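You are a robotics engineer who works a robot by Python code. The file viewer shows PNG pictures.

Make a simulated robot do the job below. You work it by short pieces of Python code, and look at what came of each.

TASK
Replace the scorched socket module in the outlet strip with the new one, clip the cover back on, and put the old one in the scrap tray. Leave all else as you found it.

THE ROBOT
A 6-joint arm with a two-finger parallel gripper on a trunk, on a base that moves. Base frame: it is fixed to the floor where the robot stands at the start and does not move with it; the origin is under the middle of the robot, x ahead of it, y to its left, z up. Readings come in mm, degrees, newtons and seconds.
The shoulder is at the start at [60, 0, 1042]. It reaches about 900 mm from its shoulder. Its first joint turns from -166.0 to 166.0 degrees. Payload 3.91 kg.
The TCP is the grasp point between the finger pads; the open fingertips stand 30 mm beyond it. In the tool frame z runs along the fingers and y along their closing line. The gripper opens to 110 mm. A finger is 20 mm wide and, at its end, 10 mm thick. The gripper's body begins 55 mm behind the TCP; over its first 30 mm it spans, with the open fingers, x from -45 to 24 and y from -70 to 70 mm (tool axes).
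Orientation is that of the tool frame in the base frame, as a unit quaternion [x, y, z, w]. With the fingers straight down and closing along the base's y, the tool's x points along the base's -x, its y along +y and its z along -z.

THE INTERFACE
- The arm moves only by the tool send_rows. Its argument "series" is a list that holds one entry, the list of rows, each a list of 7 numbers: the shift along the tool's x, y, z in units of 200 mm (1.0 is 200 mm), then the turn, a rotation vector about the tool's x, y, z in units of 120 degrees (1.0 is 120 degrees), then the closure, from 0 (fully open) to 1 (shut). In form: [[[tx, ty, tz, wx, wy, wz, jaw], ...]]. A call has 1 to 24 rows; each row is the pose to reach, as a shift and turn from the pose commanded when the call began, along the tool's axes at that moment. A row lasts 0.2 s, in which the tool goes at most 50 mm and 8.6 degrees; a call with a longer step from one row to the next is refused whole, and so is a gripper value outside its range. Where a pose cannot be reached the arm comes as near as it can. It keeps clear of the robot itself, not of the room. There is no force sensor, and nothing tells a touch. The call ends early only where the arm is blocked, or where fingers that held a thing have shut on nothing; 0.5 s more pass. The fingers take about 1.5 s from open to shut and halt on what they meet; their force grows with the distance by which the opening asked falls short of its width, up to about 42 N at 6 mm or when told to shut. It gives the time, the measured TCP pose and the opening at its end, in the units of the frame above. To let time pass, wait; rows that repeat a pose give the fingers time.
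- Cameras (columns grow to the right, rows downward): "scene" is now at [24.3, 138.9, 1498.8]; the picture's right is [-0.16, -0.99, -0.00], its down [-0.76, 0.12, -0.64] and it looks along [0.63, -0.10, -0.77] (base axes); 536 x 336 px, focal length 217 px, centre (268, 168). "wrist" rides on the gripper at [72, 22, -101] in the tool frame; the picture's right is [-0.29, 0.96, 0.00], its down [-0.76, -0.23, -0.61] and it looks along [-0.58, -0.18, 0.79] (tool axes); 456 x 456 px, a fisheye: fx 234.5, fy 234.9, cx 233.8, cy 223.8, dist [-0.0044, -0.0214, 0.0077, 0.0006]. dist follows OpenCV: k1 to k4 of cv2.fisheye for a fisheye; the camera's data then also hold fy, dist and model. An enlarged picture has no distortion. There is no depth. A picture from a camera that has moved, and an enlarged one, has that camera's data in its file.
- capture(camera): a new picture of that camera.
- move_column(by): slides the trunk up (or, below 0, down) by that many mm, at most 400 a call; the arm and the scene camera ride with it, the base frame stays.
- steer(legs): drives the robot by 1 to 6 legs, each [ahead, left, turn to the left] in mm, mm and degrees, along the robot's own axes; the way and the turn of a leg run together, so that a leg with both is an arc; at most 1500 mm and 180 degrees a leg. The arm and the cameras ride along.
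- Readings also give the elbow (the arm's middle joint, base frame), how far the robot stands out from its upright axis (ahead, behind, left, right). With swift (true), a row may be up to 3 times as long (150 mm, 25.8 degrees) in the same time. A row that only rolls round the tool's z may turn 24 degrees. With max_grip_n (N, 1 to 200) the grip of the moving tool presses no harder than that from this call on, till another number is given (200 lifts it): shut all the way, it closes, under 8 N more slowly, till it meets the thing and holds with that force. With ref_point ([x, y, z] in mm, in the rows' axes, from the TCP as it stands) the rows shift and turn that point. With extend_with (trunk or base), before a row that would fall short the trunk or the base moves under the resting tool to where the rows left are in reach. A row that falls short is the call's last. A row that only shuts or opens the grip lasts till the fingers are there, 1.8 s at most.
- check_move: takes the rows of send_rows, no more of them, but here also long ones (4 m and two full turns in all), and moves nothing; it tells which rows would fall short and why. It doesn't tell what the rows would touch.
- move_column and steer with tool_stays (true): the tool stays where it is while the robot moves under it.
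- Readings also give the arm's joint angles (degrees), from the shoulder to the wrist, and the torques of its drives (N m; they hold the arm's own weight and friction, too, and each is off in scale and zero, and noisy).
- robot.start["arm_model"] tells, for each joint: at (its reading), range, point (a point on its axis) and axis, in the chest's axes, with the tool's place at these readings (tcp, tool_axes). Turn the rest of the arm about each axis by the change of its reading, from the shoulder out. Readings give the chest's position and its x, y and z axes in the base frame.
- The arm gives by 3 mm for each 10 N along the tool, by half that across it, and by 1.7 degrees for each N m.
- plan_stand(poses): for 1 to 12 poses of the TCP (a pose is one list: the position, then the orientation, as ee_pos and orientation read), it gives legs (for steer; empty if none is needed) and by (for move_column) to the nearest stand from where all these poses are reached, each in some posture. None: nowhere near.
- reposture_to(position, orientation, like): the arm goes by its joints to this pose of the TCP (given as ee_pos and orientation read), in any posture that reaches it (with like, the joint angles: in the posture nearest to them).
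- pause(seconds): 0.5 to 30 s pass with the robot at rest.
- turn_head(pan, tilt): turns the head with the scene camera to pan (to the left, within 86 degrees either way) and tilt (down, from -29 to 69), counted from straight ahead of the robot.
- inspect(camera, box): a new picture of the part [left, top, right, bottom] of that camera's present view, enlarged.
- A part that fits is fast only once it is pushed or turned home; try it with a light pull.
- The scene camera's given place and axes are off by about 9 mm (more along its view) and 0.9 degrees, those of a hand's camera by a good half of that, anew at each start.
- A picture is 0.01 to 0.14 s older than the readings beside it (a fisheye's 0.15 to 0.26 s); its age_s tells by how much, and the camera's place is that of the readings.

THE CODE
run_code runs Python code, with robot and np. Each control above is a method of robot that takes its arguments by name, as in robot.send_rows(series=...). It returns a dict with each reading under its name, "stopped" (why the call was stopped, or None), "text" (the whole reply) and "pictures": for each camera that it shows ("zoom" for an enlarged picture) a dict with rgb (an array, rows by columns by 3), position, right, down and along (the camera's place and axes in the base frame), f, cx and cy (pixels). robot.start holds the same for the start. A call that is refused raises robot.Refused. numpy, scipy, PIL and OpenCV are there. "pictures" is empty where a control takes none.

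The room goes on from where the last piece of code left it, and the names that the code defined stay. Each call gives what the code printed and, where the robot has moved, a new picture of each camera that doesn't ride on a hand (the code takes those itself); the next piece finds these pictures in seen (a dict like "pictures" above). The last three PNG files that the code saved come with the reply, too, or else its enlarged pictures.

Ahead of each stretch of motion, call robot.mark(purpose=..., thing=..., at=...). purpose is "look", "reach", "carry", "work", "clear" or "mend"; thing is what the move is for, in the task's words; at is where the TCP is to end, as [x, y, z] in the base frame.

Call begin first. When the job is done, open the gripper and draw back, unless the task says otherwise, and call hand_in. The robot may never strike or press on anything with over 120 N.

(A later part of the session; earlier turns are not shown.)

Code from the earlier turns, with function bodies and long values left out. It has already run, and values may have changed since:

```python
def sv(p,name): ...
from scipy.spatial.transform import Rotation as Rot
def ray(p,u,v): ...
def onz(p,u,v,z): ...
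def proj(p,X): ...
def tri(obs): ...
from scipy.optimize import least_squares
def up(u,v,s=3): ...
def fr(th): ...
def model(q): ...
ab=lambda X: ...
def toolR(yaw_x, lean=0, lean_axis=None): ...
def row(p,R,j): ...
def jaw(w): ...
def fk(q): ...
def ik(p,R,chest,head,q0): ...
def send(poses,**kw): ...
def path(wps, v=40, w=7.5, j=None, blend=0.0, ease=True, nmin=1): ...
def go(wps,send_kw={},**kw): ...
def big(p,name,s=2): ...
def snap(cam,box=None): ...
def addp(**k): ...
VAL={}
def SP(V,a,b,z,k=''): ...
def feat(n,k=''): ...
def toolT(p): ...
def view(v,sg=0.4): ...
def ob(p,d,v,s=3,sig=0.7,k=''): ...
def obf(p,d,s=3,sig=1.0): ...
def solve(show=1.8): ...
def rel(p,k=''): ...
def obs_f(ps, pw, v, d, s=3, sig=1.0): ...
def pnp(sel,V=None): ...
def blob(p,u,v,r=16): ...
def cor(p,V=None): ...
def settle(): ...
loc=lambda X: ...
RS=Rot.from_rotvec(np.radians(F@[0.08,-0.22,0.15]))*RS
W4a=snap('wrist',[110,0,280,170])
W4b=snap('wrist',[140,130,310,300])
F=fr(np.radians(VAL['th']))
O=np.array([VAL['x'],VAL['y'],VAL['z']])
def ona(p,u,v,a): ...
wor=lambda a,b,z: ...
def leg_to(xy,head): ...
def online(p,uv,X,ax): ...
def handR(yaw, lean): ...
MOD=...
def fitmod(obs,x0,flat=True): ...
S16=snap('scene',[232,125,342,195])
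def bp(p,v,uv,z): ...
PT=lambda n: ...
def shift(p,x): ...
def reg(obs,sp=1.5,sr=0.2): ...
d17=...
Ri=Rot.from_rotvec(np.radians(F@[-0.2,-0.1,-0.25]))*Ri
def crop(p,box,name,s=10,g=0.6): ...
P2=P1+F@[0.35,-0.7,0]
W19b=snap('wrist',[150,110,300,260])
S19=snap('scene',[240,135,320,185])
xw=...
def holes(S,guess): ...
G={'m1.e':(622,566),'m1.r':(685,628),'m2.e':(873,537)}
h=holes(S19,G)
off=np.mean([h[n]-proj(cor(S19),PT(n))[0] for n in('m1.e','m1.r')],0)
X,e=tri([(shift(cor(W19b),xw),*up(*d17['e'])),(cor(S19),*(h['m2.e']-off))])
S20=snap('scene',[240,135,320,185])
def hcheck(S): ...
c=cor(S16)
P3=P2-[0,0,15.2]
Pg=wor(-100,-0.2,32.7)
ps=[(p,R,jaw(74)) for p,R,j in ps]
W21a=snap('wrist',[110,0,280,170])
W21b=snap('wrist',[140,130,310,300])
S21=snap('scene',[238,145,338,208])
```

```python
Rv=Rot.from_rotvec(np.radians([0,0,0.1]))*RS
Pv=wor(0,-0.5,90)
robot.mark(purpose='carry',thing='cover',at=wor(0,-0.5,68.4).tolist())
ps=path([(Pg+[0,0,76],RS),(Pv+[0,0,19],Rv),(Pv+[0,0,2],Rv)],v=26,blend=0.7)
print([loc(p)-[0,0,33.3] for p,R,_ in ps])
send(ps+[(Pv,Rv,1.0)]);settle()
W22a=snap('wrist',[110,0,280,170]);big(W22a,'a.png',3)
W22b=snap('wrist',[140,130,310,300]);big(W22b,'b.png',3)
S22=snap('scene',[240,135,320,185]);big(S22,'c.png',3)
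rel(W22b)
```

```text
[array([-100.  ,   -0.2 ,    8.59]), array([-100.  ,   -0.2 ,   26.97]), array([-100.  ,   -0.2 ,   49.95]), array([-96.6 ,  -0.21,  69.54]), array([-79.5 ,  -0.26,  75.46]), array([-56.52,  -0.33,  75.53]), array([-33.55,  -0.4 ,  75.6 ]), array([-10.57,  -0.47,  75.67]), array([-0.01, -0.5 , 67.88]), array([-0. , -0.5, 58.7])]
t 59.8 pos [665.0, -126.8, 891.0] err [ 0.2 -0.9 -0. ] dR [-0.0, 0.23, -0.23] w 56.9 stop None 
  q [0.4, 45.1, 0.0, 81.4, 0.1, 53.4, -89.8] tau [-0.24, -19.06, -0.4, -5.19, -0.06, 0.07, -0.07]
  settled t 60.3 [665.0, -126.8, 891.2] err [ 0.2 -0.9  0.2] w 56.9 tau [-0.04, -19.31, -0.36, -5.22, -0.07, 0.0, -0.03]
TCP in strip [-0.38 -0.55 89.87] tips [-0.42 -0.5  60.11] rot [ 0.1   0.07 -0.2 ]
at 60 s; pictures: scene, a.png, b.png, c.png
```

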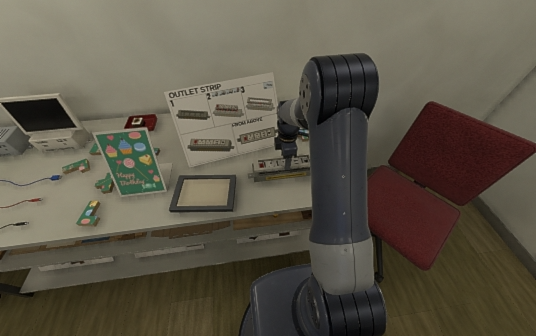

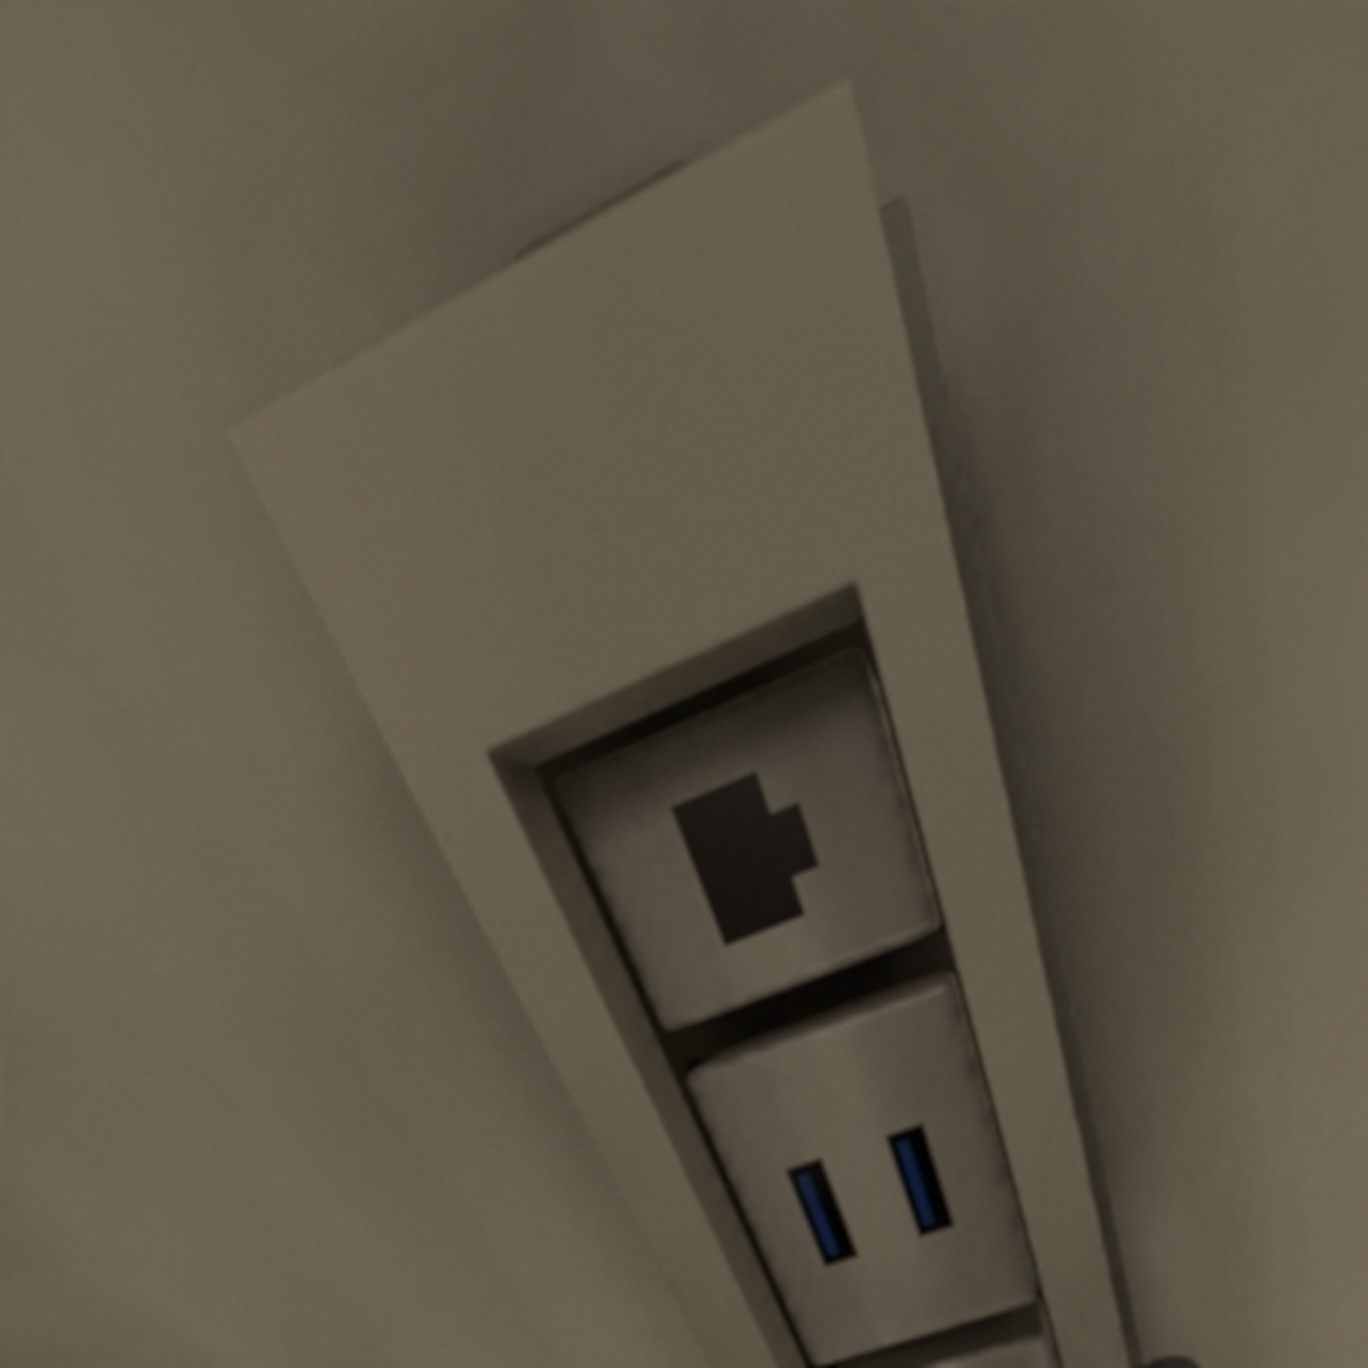

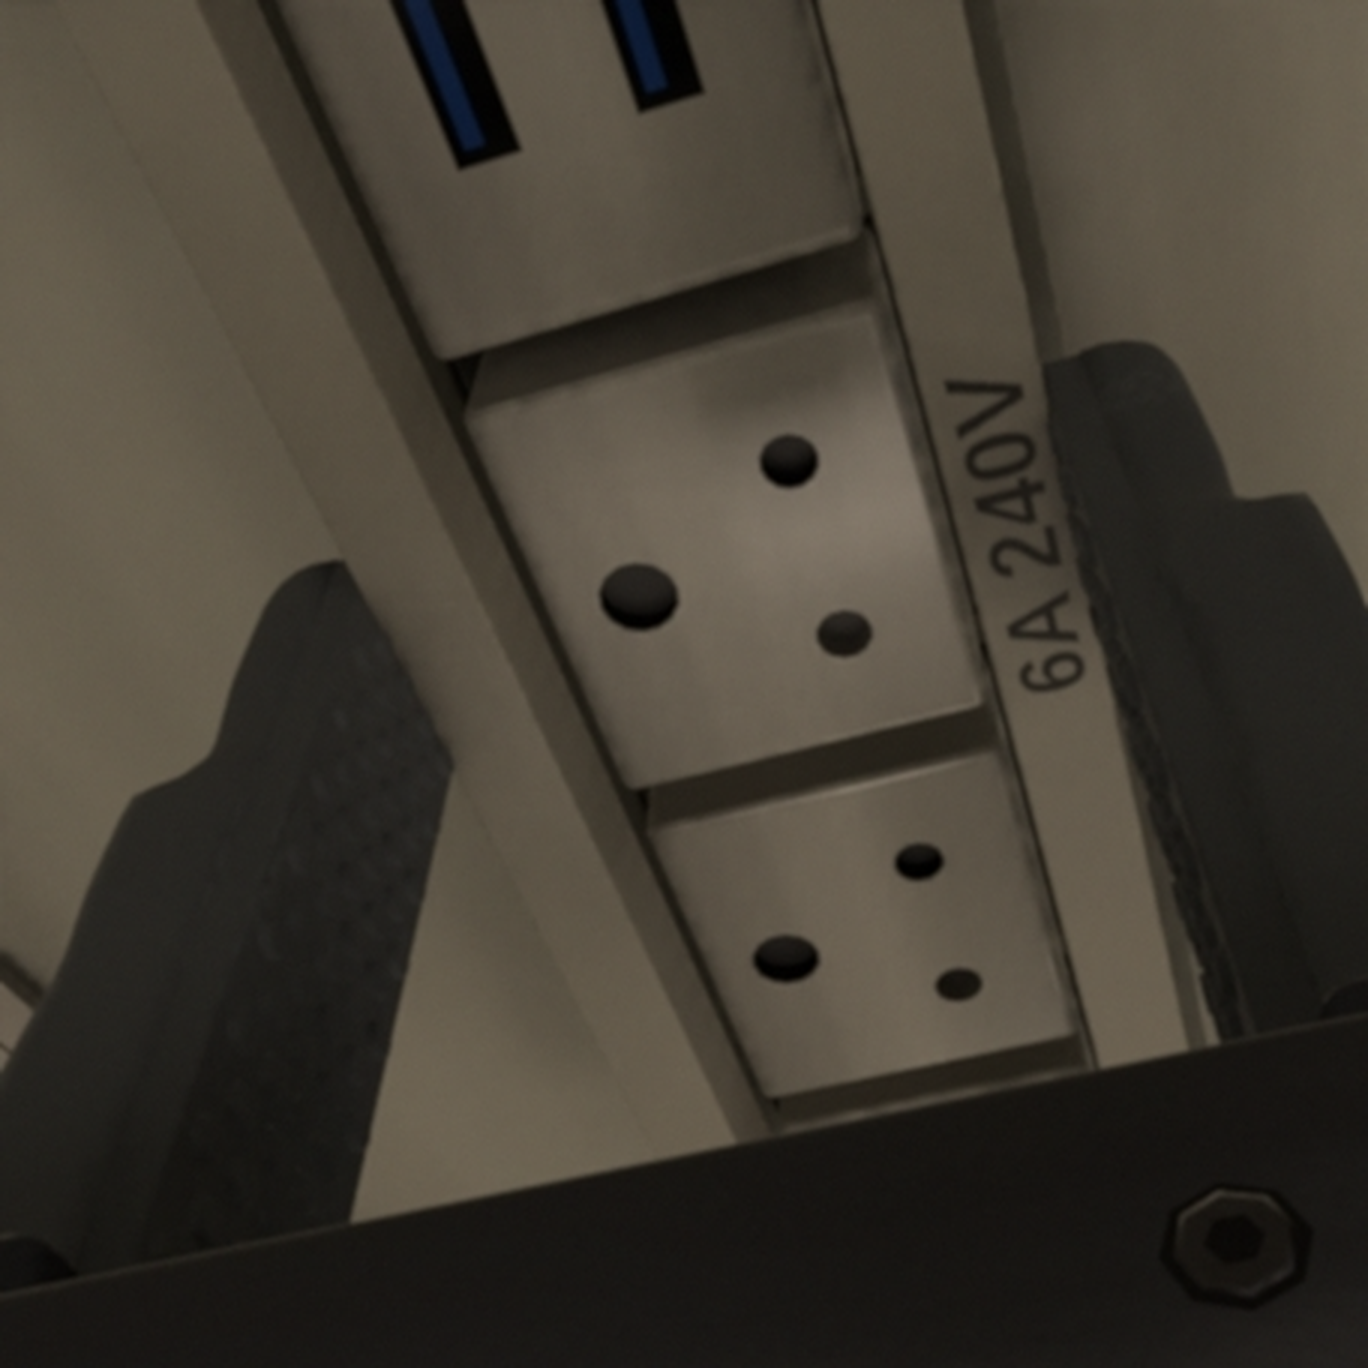

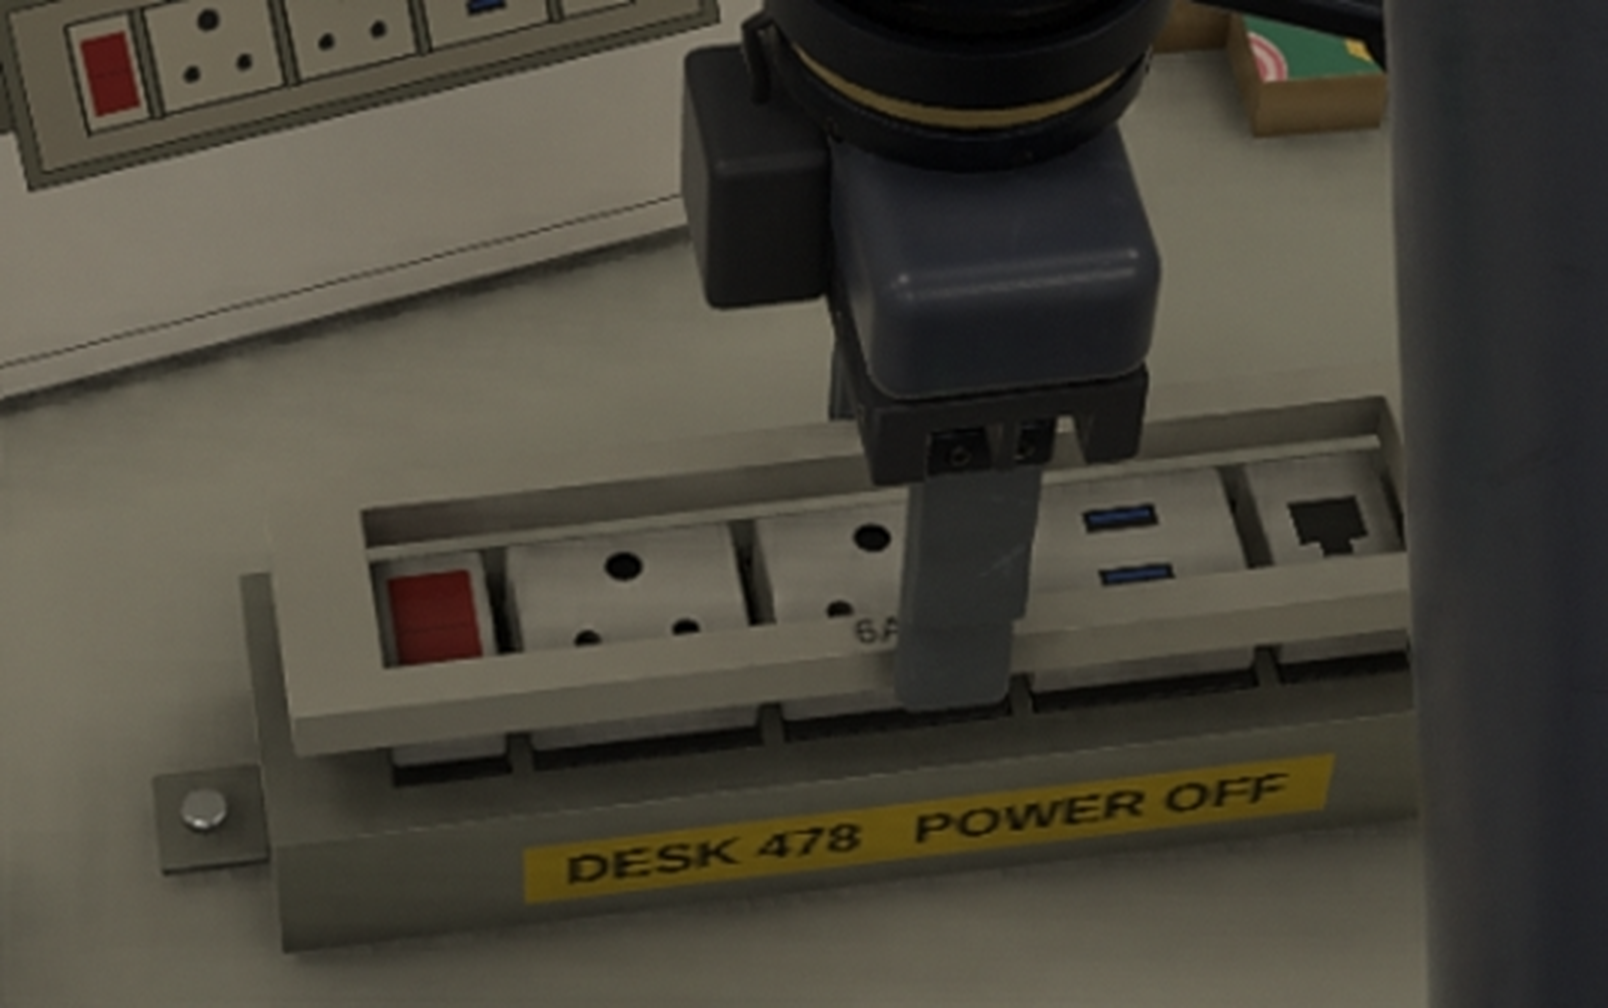

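```python
xw=reg([(W22a,3,{'nBR':(671,807),'nFR':(756,772),'nBL':(724,946),'nFL':(804,914),'u1BR':(786,1170),'u2FR':(922,1125),'h.FR':(904,195)}),(W22b,3,{'u1BL':(459,170),'u1FL':(522,150),'u2BL':(640,113),'u2FL':(705,92),'m1.e':(786,958.5),'m1.r':(919,861.5),'m1.l':(958.5,984),'m2.e':(639,596.5),'m2.r':(789,461),'m2.l':(844.5,633)})],sr=0.3)
x4=reg([(W4a,3,{'nBR':(620,783),'nFR':(722,738),'nBL':(688,949),'nFL':(782,913),'u1BR':(764,1210),'u2FR':(921,1158),'h.FR':(905,20)}),(W4b,3,{'u1BL':(428,269),'u1FL':(501,247),'u2BL':(636,207),'u2FL':(712,184),'m2.e':(635,734),'m2.r':(805,590),'m2.l':(865,773),'m1.r':(943.5,1013)})],sr=0.3)
xs=reg([(S22,3,{'m1.e':(623,566.3),'m2.e':(872,537.5),'h.BL':(240,576),'h0.FL':(284,953),'nBL':(1288,503),'nBR':(1355,495),'pFL':(784,741)})],sr=0.05)
CV={n:loc(onz(shift(cor(p),x4),*up(*uv),O[2]+VAL['ch']))-[0,0,VAL['ch']] for n,p,uv in[('oBR',W4a,(219,418)),('oFR',W4a,(860,64)),('iFR',W4a,(862,578)),('V',W4b,(1025,397)),('V2',W4b,(949,393)),('A',W4b,(1010,644)),('A2',W4b,(1071,606))]};print(CV)
iw=-CV['iFR'][0];ir=CV['iFR'][1];il=ir+199.8
CV.update(iBR=[iw,ir,0],iBL=[iw,il,0],iFL=[-iw,il,0],iBR0=[iw,ir,-12.1],oFL0=[-28.7,121.2,-12.1],iBL0=[iw,il,-12.1])
def fitcov(obs):
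    def f(x):
        T=Rot.from_rotvec(np.radians(x[3:]));return np.concatenate([proj(p,wor(*(T.apply(CV[n])+x[:3])))[0]-up(*uv) for p,d in obs for n,uv in d.items()])
    s=least_squares(f,[0,0,60,0,0,0]);print('cover',s.x,'rms',s.fun.std(),'sd',np.sqrt(np.diag(np.linalg.inv(s.jac.T@s.jac)))*s.fun.std());return s.x
ow=[(shift(cor(W22a),xw),{'oBR':(224,429),'oFR':(850,78),'iFR':(857,581),'iBR':(485,750),'iBR0':(538,767)}),(shift(cor(W22b),xw),{'V':(1022,389),'V2':(946,385),'A':(1008,634),'A2':(1069,596)})]
os_=[(shift(cor(S22),xs),{'iBL':(360,510),'iFL':(384,667),'iBR':(1385,395),'oFL0':(296,756),'iBL0':(364,549)})]
fitcov(ow);cv=fitcov(ow+os_)
```

```text
reg [-0.16 -0.59  0.05] [ 0.02 -0.08  0.08] rms 0.21404525233197474 0.52230016100998
reg [ 0.45  0.03 -0.24] [-0.02 -0.07  0.  ] rms 0.142670810838657 0.4275782505486063
reg [ 0.33 -0.06 -0.26] [ 0.01 -0.   -0.01] rms 0.1948866551828233 0.4608788783248201
{'oBR': array([  28.83, -121.15,    0.  ]), 'oFR': array([ -28.72, -121.28,    0.  ]), 'iFR': array([-19.59, -97.44,   0.  ]), 'V': array([-26.87, -12.9 ,   0.  ]), 'V2': array([-21.42, -14.88,   0.  ]), 'A': array([-21.33,   8.75,   0.  ]), 'A2': array([-26.9 ,   6.53,   0.  ])}
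cover [-0.69 -0.16 68.16  0.49  0.04  0.09] rms 0.36997551922860245 sd [0.04 0.06 0.16 0.13 0.15 0.03]
cover [-0.69  0.03 67.8   0.11  0.11  0.06] rms 0.5808557132480144 sd [0.07 0.05 0.13 0.1  0.2  0.05]
at 60 s; pictures: none, as the robot has not moved
```

```python
Pw=Pv+F@[0.8,0,0]
robot.mark(purpose='work',thing='cover',at=(Pw-[0,0,20.7]).tolist())
send([(Pw-[0,0,z],Rv,1.0) for z in(1,3,5.5,9,13,17,20.5,23.5,26)]);settle()
W23a=snap('wrist',[110,0,280,170]);big(W23a,'a.png',3)
W23b=snap('wrist',[140,130,310,300]);big(W23b,'b.png',3)
S23=snap('scene',[240,135,320,185]);big(S23,'c.png',3)
rel(W23b)
```

```text
t 62.3 pos [665.4, -126.6, 870.4] err [-0.2 -0.5  5.4] dR [-0.1, 0.17, -0.23] w 56.9 stop None 
  q [0.4, 47.5, 0.0, 81.6, 0.1, 50.7, -89.7] tau [-1.93, -11.98, -0.26, -2.72, 0.22, -0.33, -0.04]
  settled t 62.8 [665.4, -126.6, 870.4] err [-0.2 -0.5  5.4] w 56.9 tau [-0.88, -13.27, -0.28, -2.55, 0.08, -0.33, 0.04]
TCP in strip [ 0.13 -0.91 68.47] tips [ 0.18 -0.83 38.72] rot [ 0.14 -0.09 -0.17]
at 63 s; pictures: scene, a.png, b.png, c.png
```

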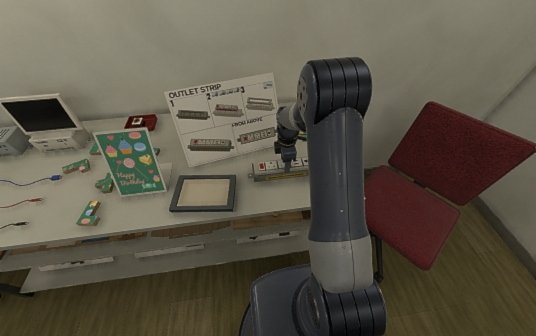

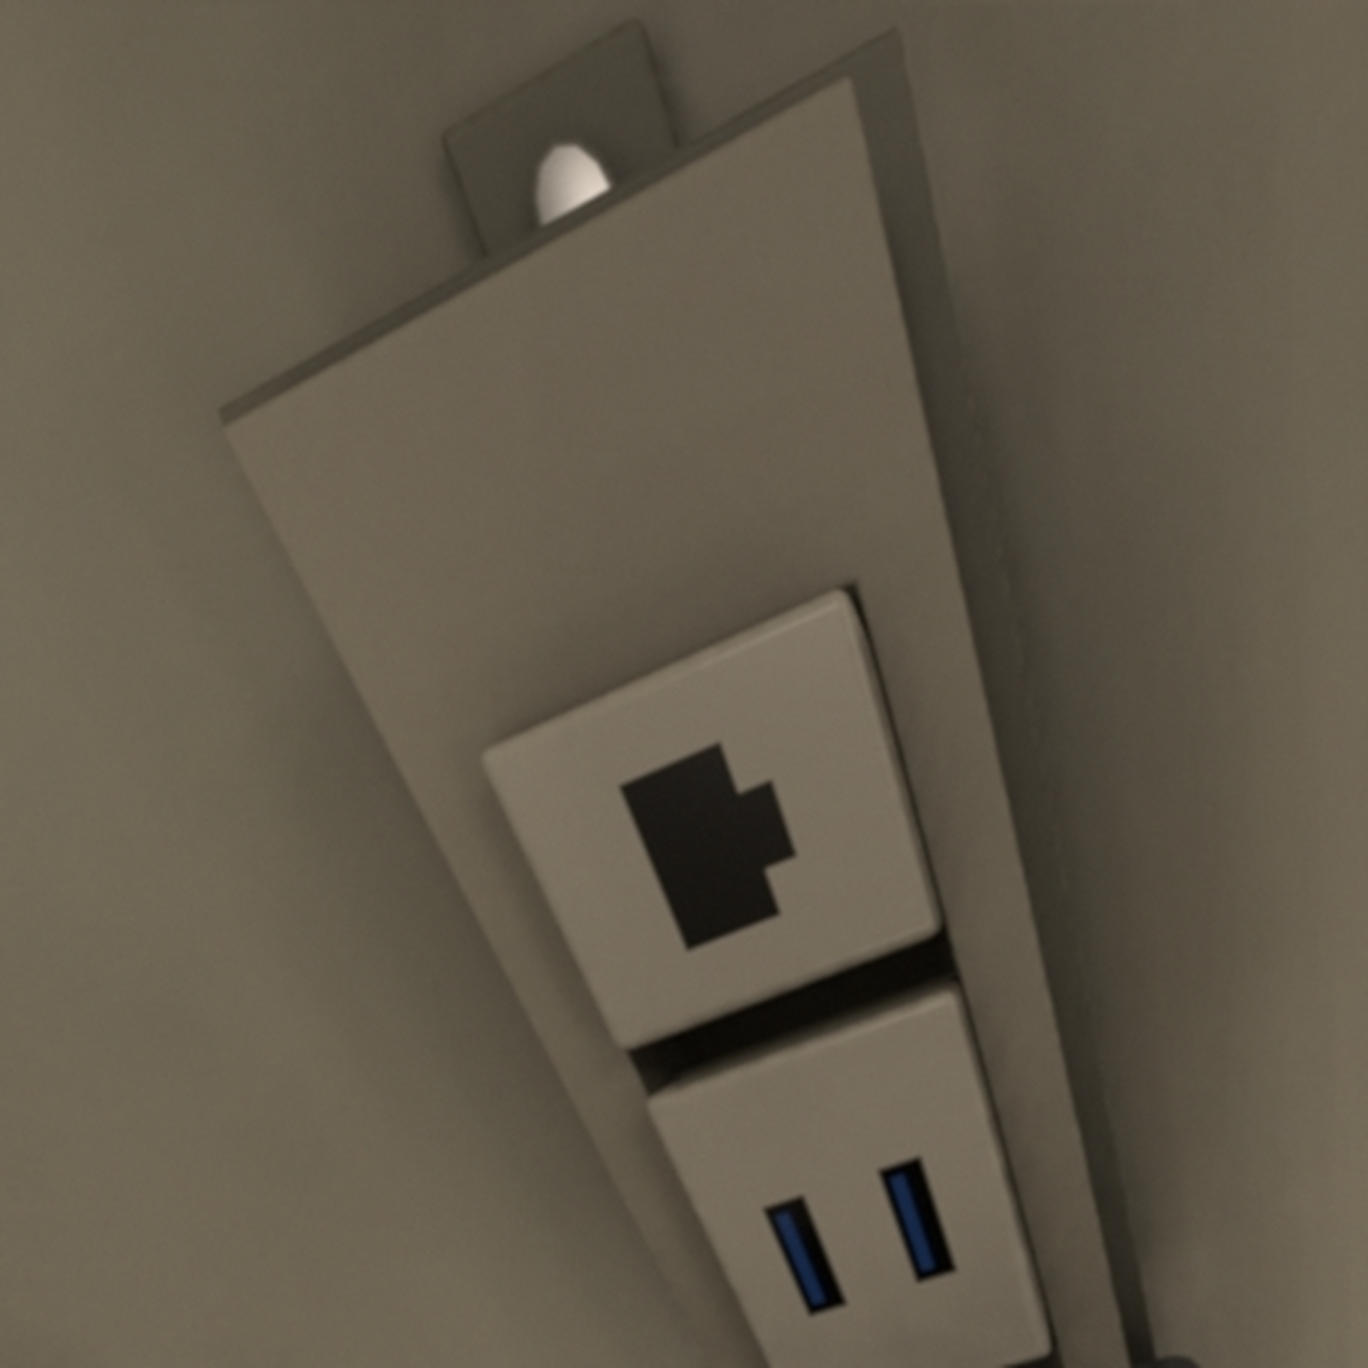

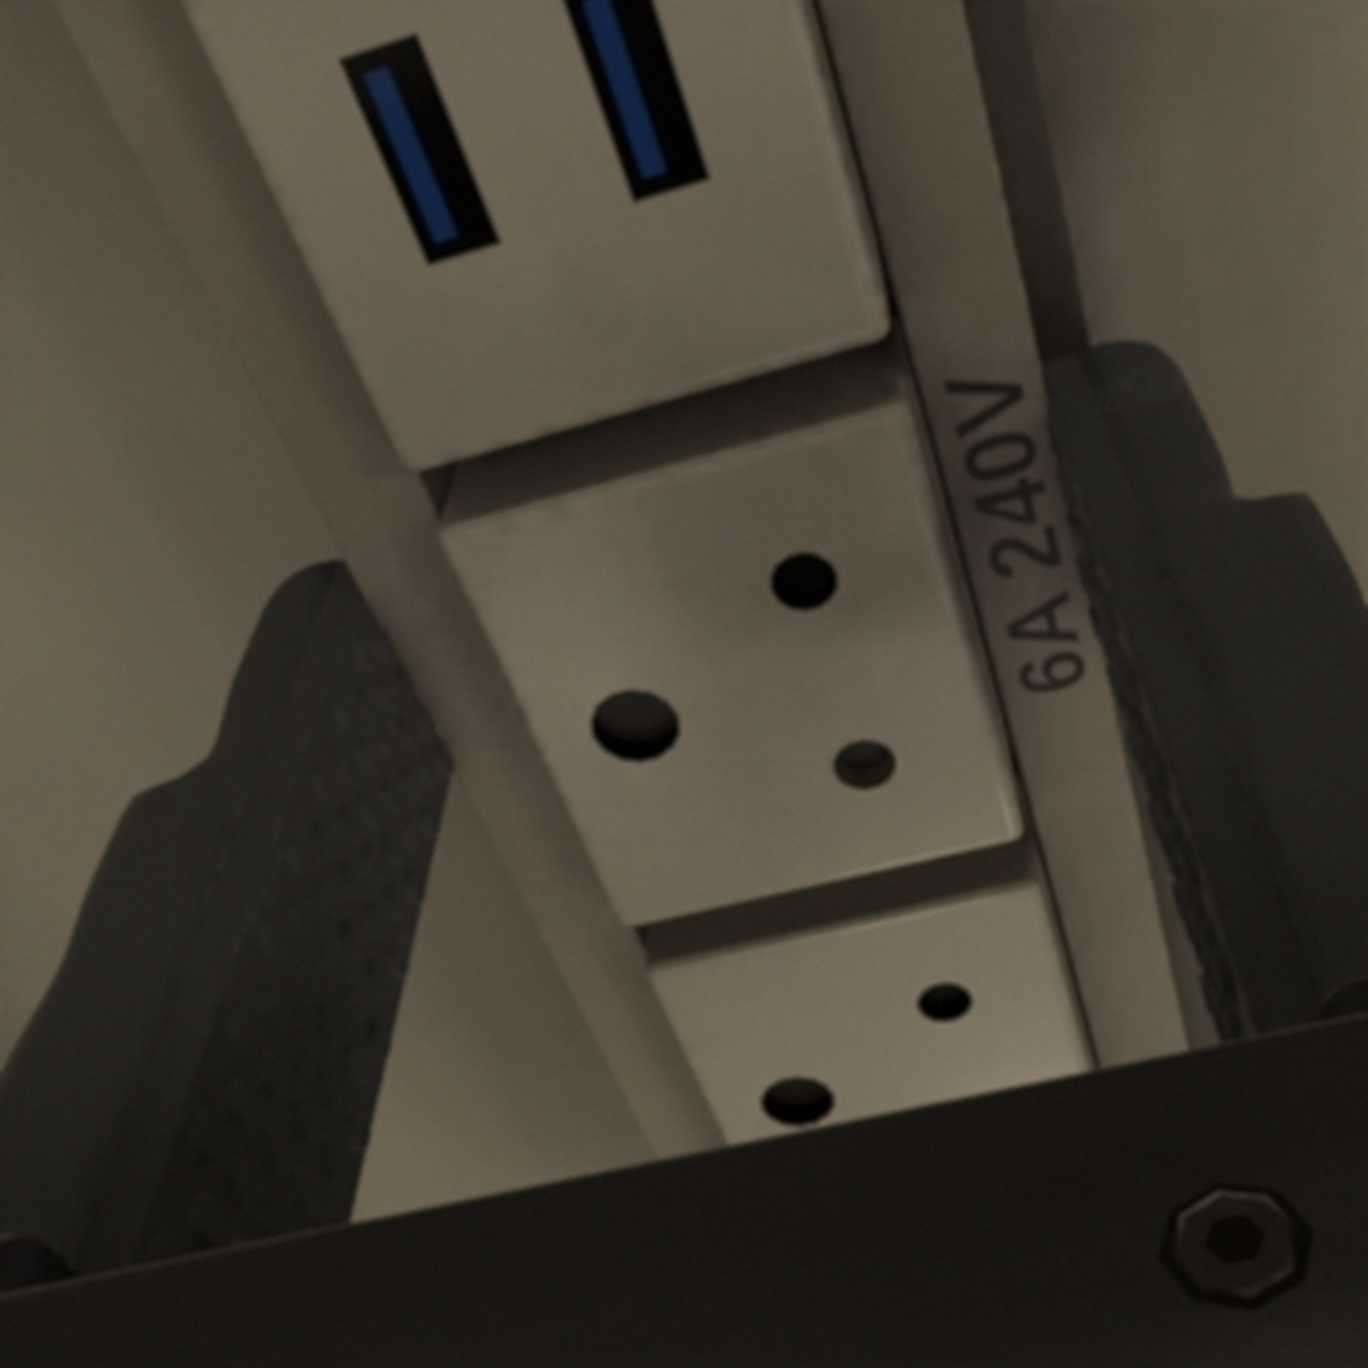

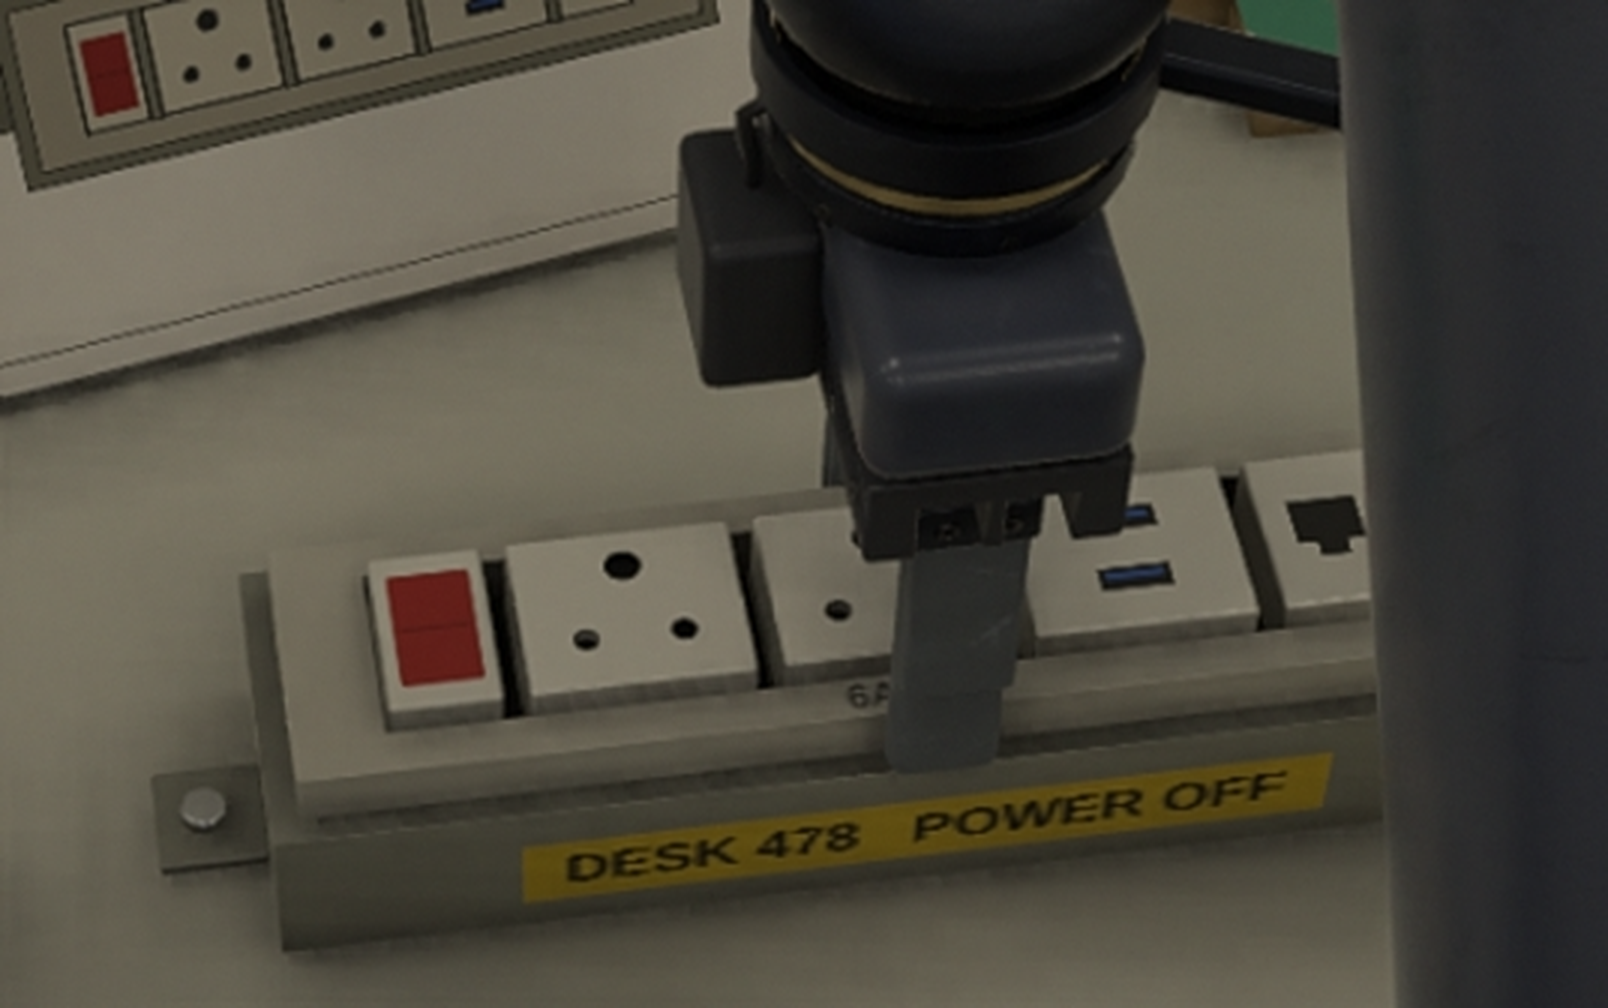

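```python
robot.mark(purpose='work',thing='cover',at=(Pw-[0,0,20.6]).tolist())
send([(Pw-[0,0,z],Rv,1.0) for z in(22.5,20,18.7)]);settle()
W24b=snap('wrist',[140,130,310,300]);big(W24b,'b.png',2)
S24=snap('scene',[240,135,320,185]);big(S24,'c.png',3)
for p in(W23b,W24b):print(blob(p,*up(804,581),r=20),blob(p,*up(945,1002)))
```

```text
t 63.6 pos [665.4, -126.6, 870.4] err [-0.2 -0.5 -1.9] dR [-0.1, 0.17, -0.23] w 56.9 stop None 
  q [0.4, 47.3, 0.0, 81.8, 0.1, 50.7, -89.7] tau [-1.2, -21.44, -0.46, -4.91, 0.21, 0.37, -0.09]
  settled t 64.1 [665.4, -126.6, 870.4] err [-0.2 -0.5 -1.9] w 56.9 tau [-1.36, -21.45, 0.34, -5.19, 0.36, 0.01, -0.05]
[267.52 193.35] [314.46 333.67]
[267.48 193.37] [314.44 333.64]
at 64 s; pictures: scene, b.png, c.png
```

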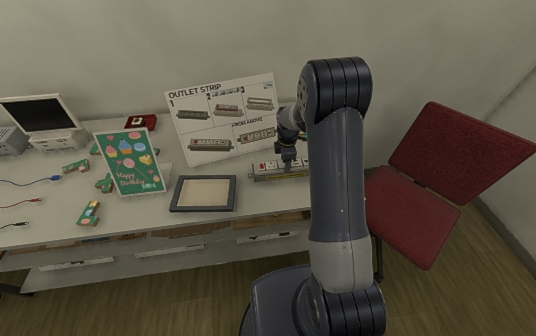

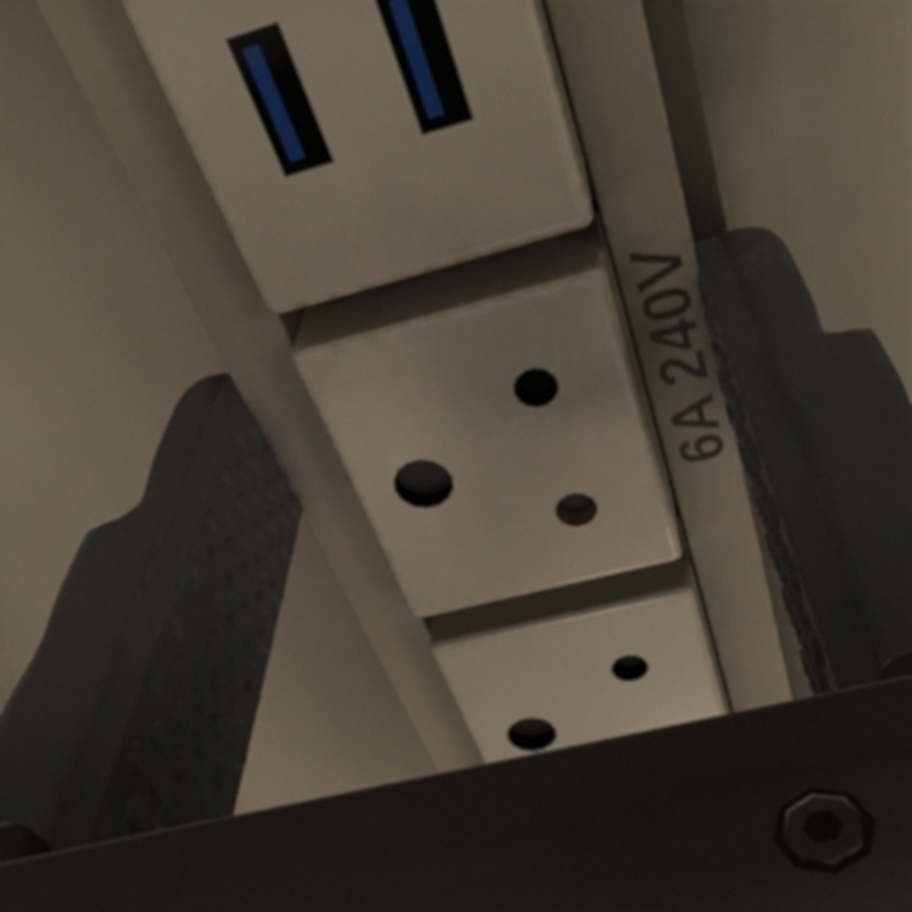

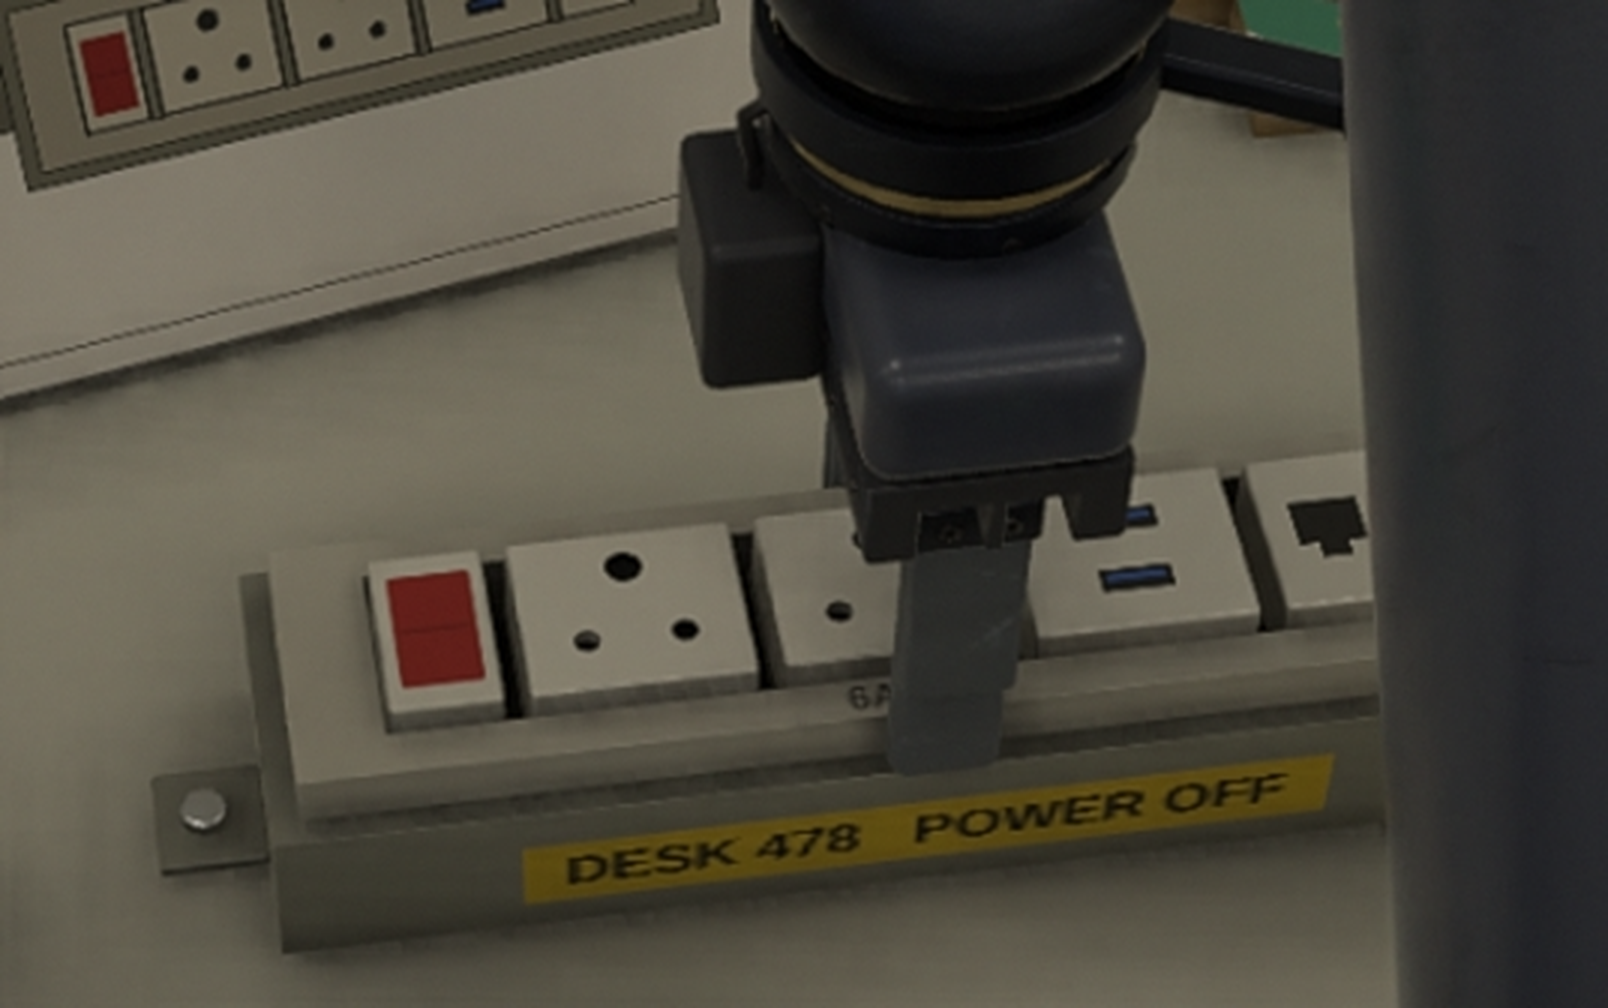

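```python
P4=Pw-[0,0,20.6];Pe=wor(-130,-90,230)
robot.mark(purpose='clear',thing='cover',at=Pe.tolist())
send([(P4,Rv,1.0),(P4,Rv,jaw(76))])
go([(P4+[0,0,70],Rv),(Pe,Rv)],v=40,blend=0.9,j=0.0)
big(snap('scene',[240,140,330,196]),'a.png',2)
big(snap('scene',[60,90,200,200]),'b.png',2)
big(snap('wrist'),'c.png',2)
```

```text
t 65.1 pos [665.3, -126.2, 870.5] err [-0.3 -0.1  0.1] dR [-0.1, 0.17, -0.23] w 75.8 stop None 
  q [0.4, 47.3, 0.0, 81.7, 0.1, 50.8, -89.7] tau [0.08, -18.9, -0.21, -5.06, -0.02, -0.02, -0.09]
t 67.7 pos [512.4, -168.8, 1030.8] err [-0.2 -1.4 -0.2] dR [0.32, 0.18, 0.03] w 108.0 stop None 
  q [14.7, 16.6, 0.0, 97.3, 0.4, 66.1, -104.5] tau [0.14, -10.65, -0.24, -6.08, -0.13, -0.05, -0.1]
at 68 s; pictures: scene, a.png, b.png, c.png
```

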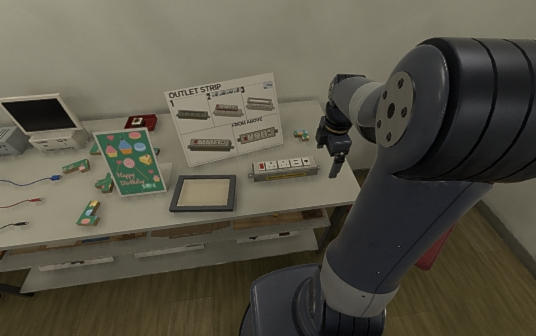

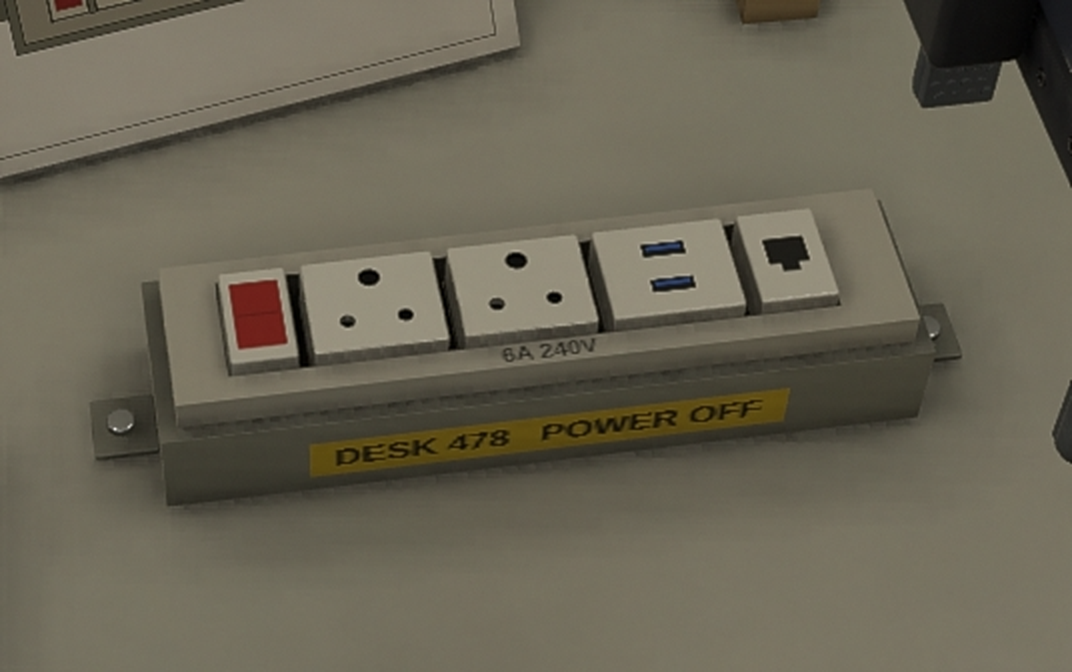

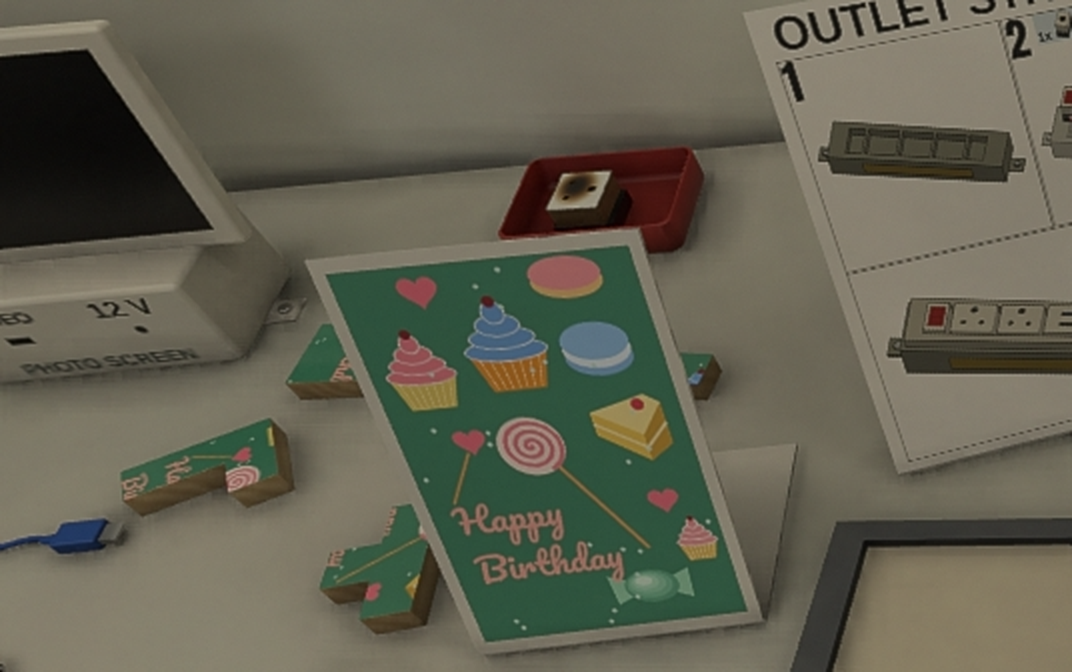

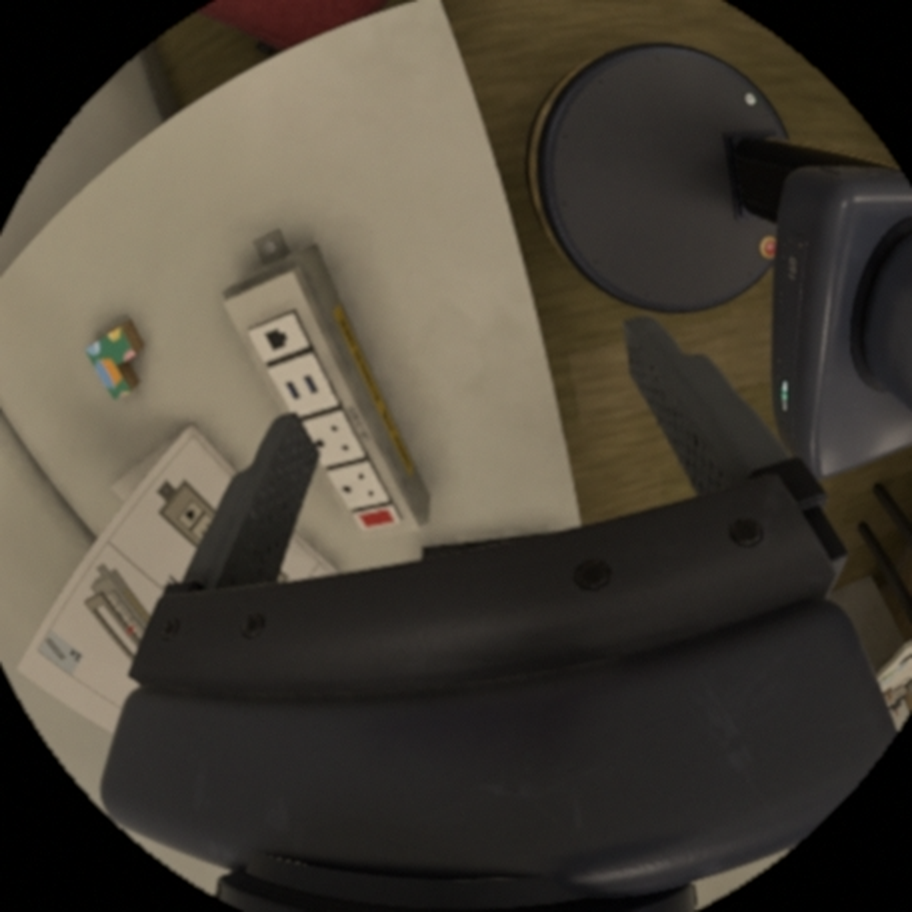

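Request:
hand_in()

```text
Handed in.
```

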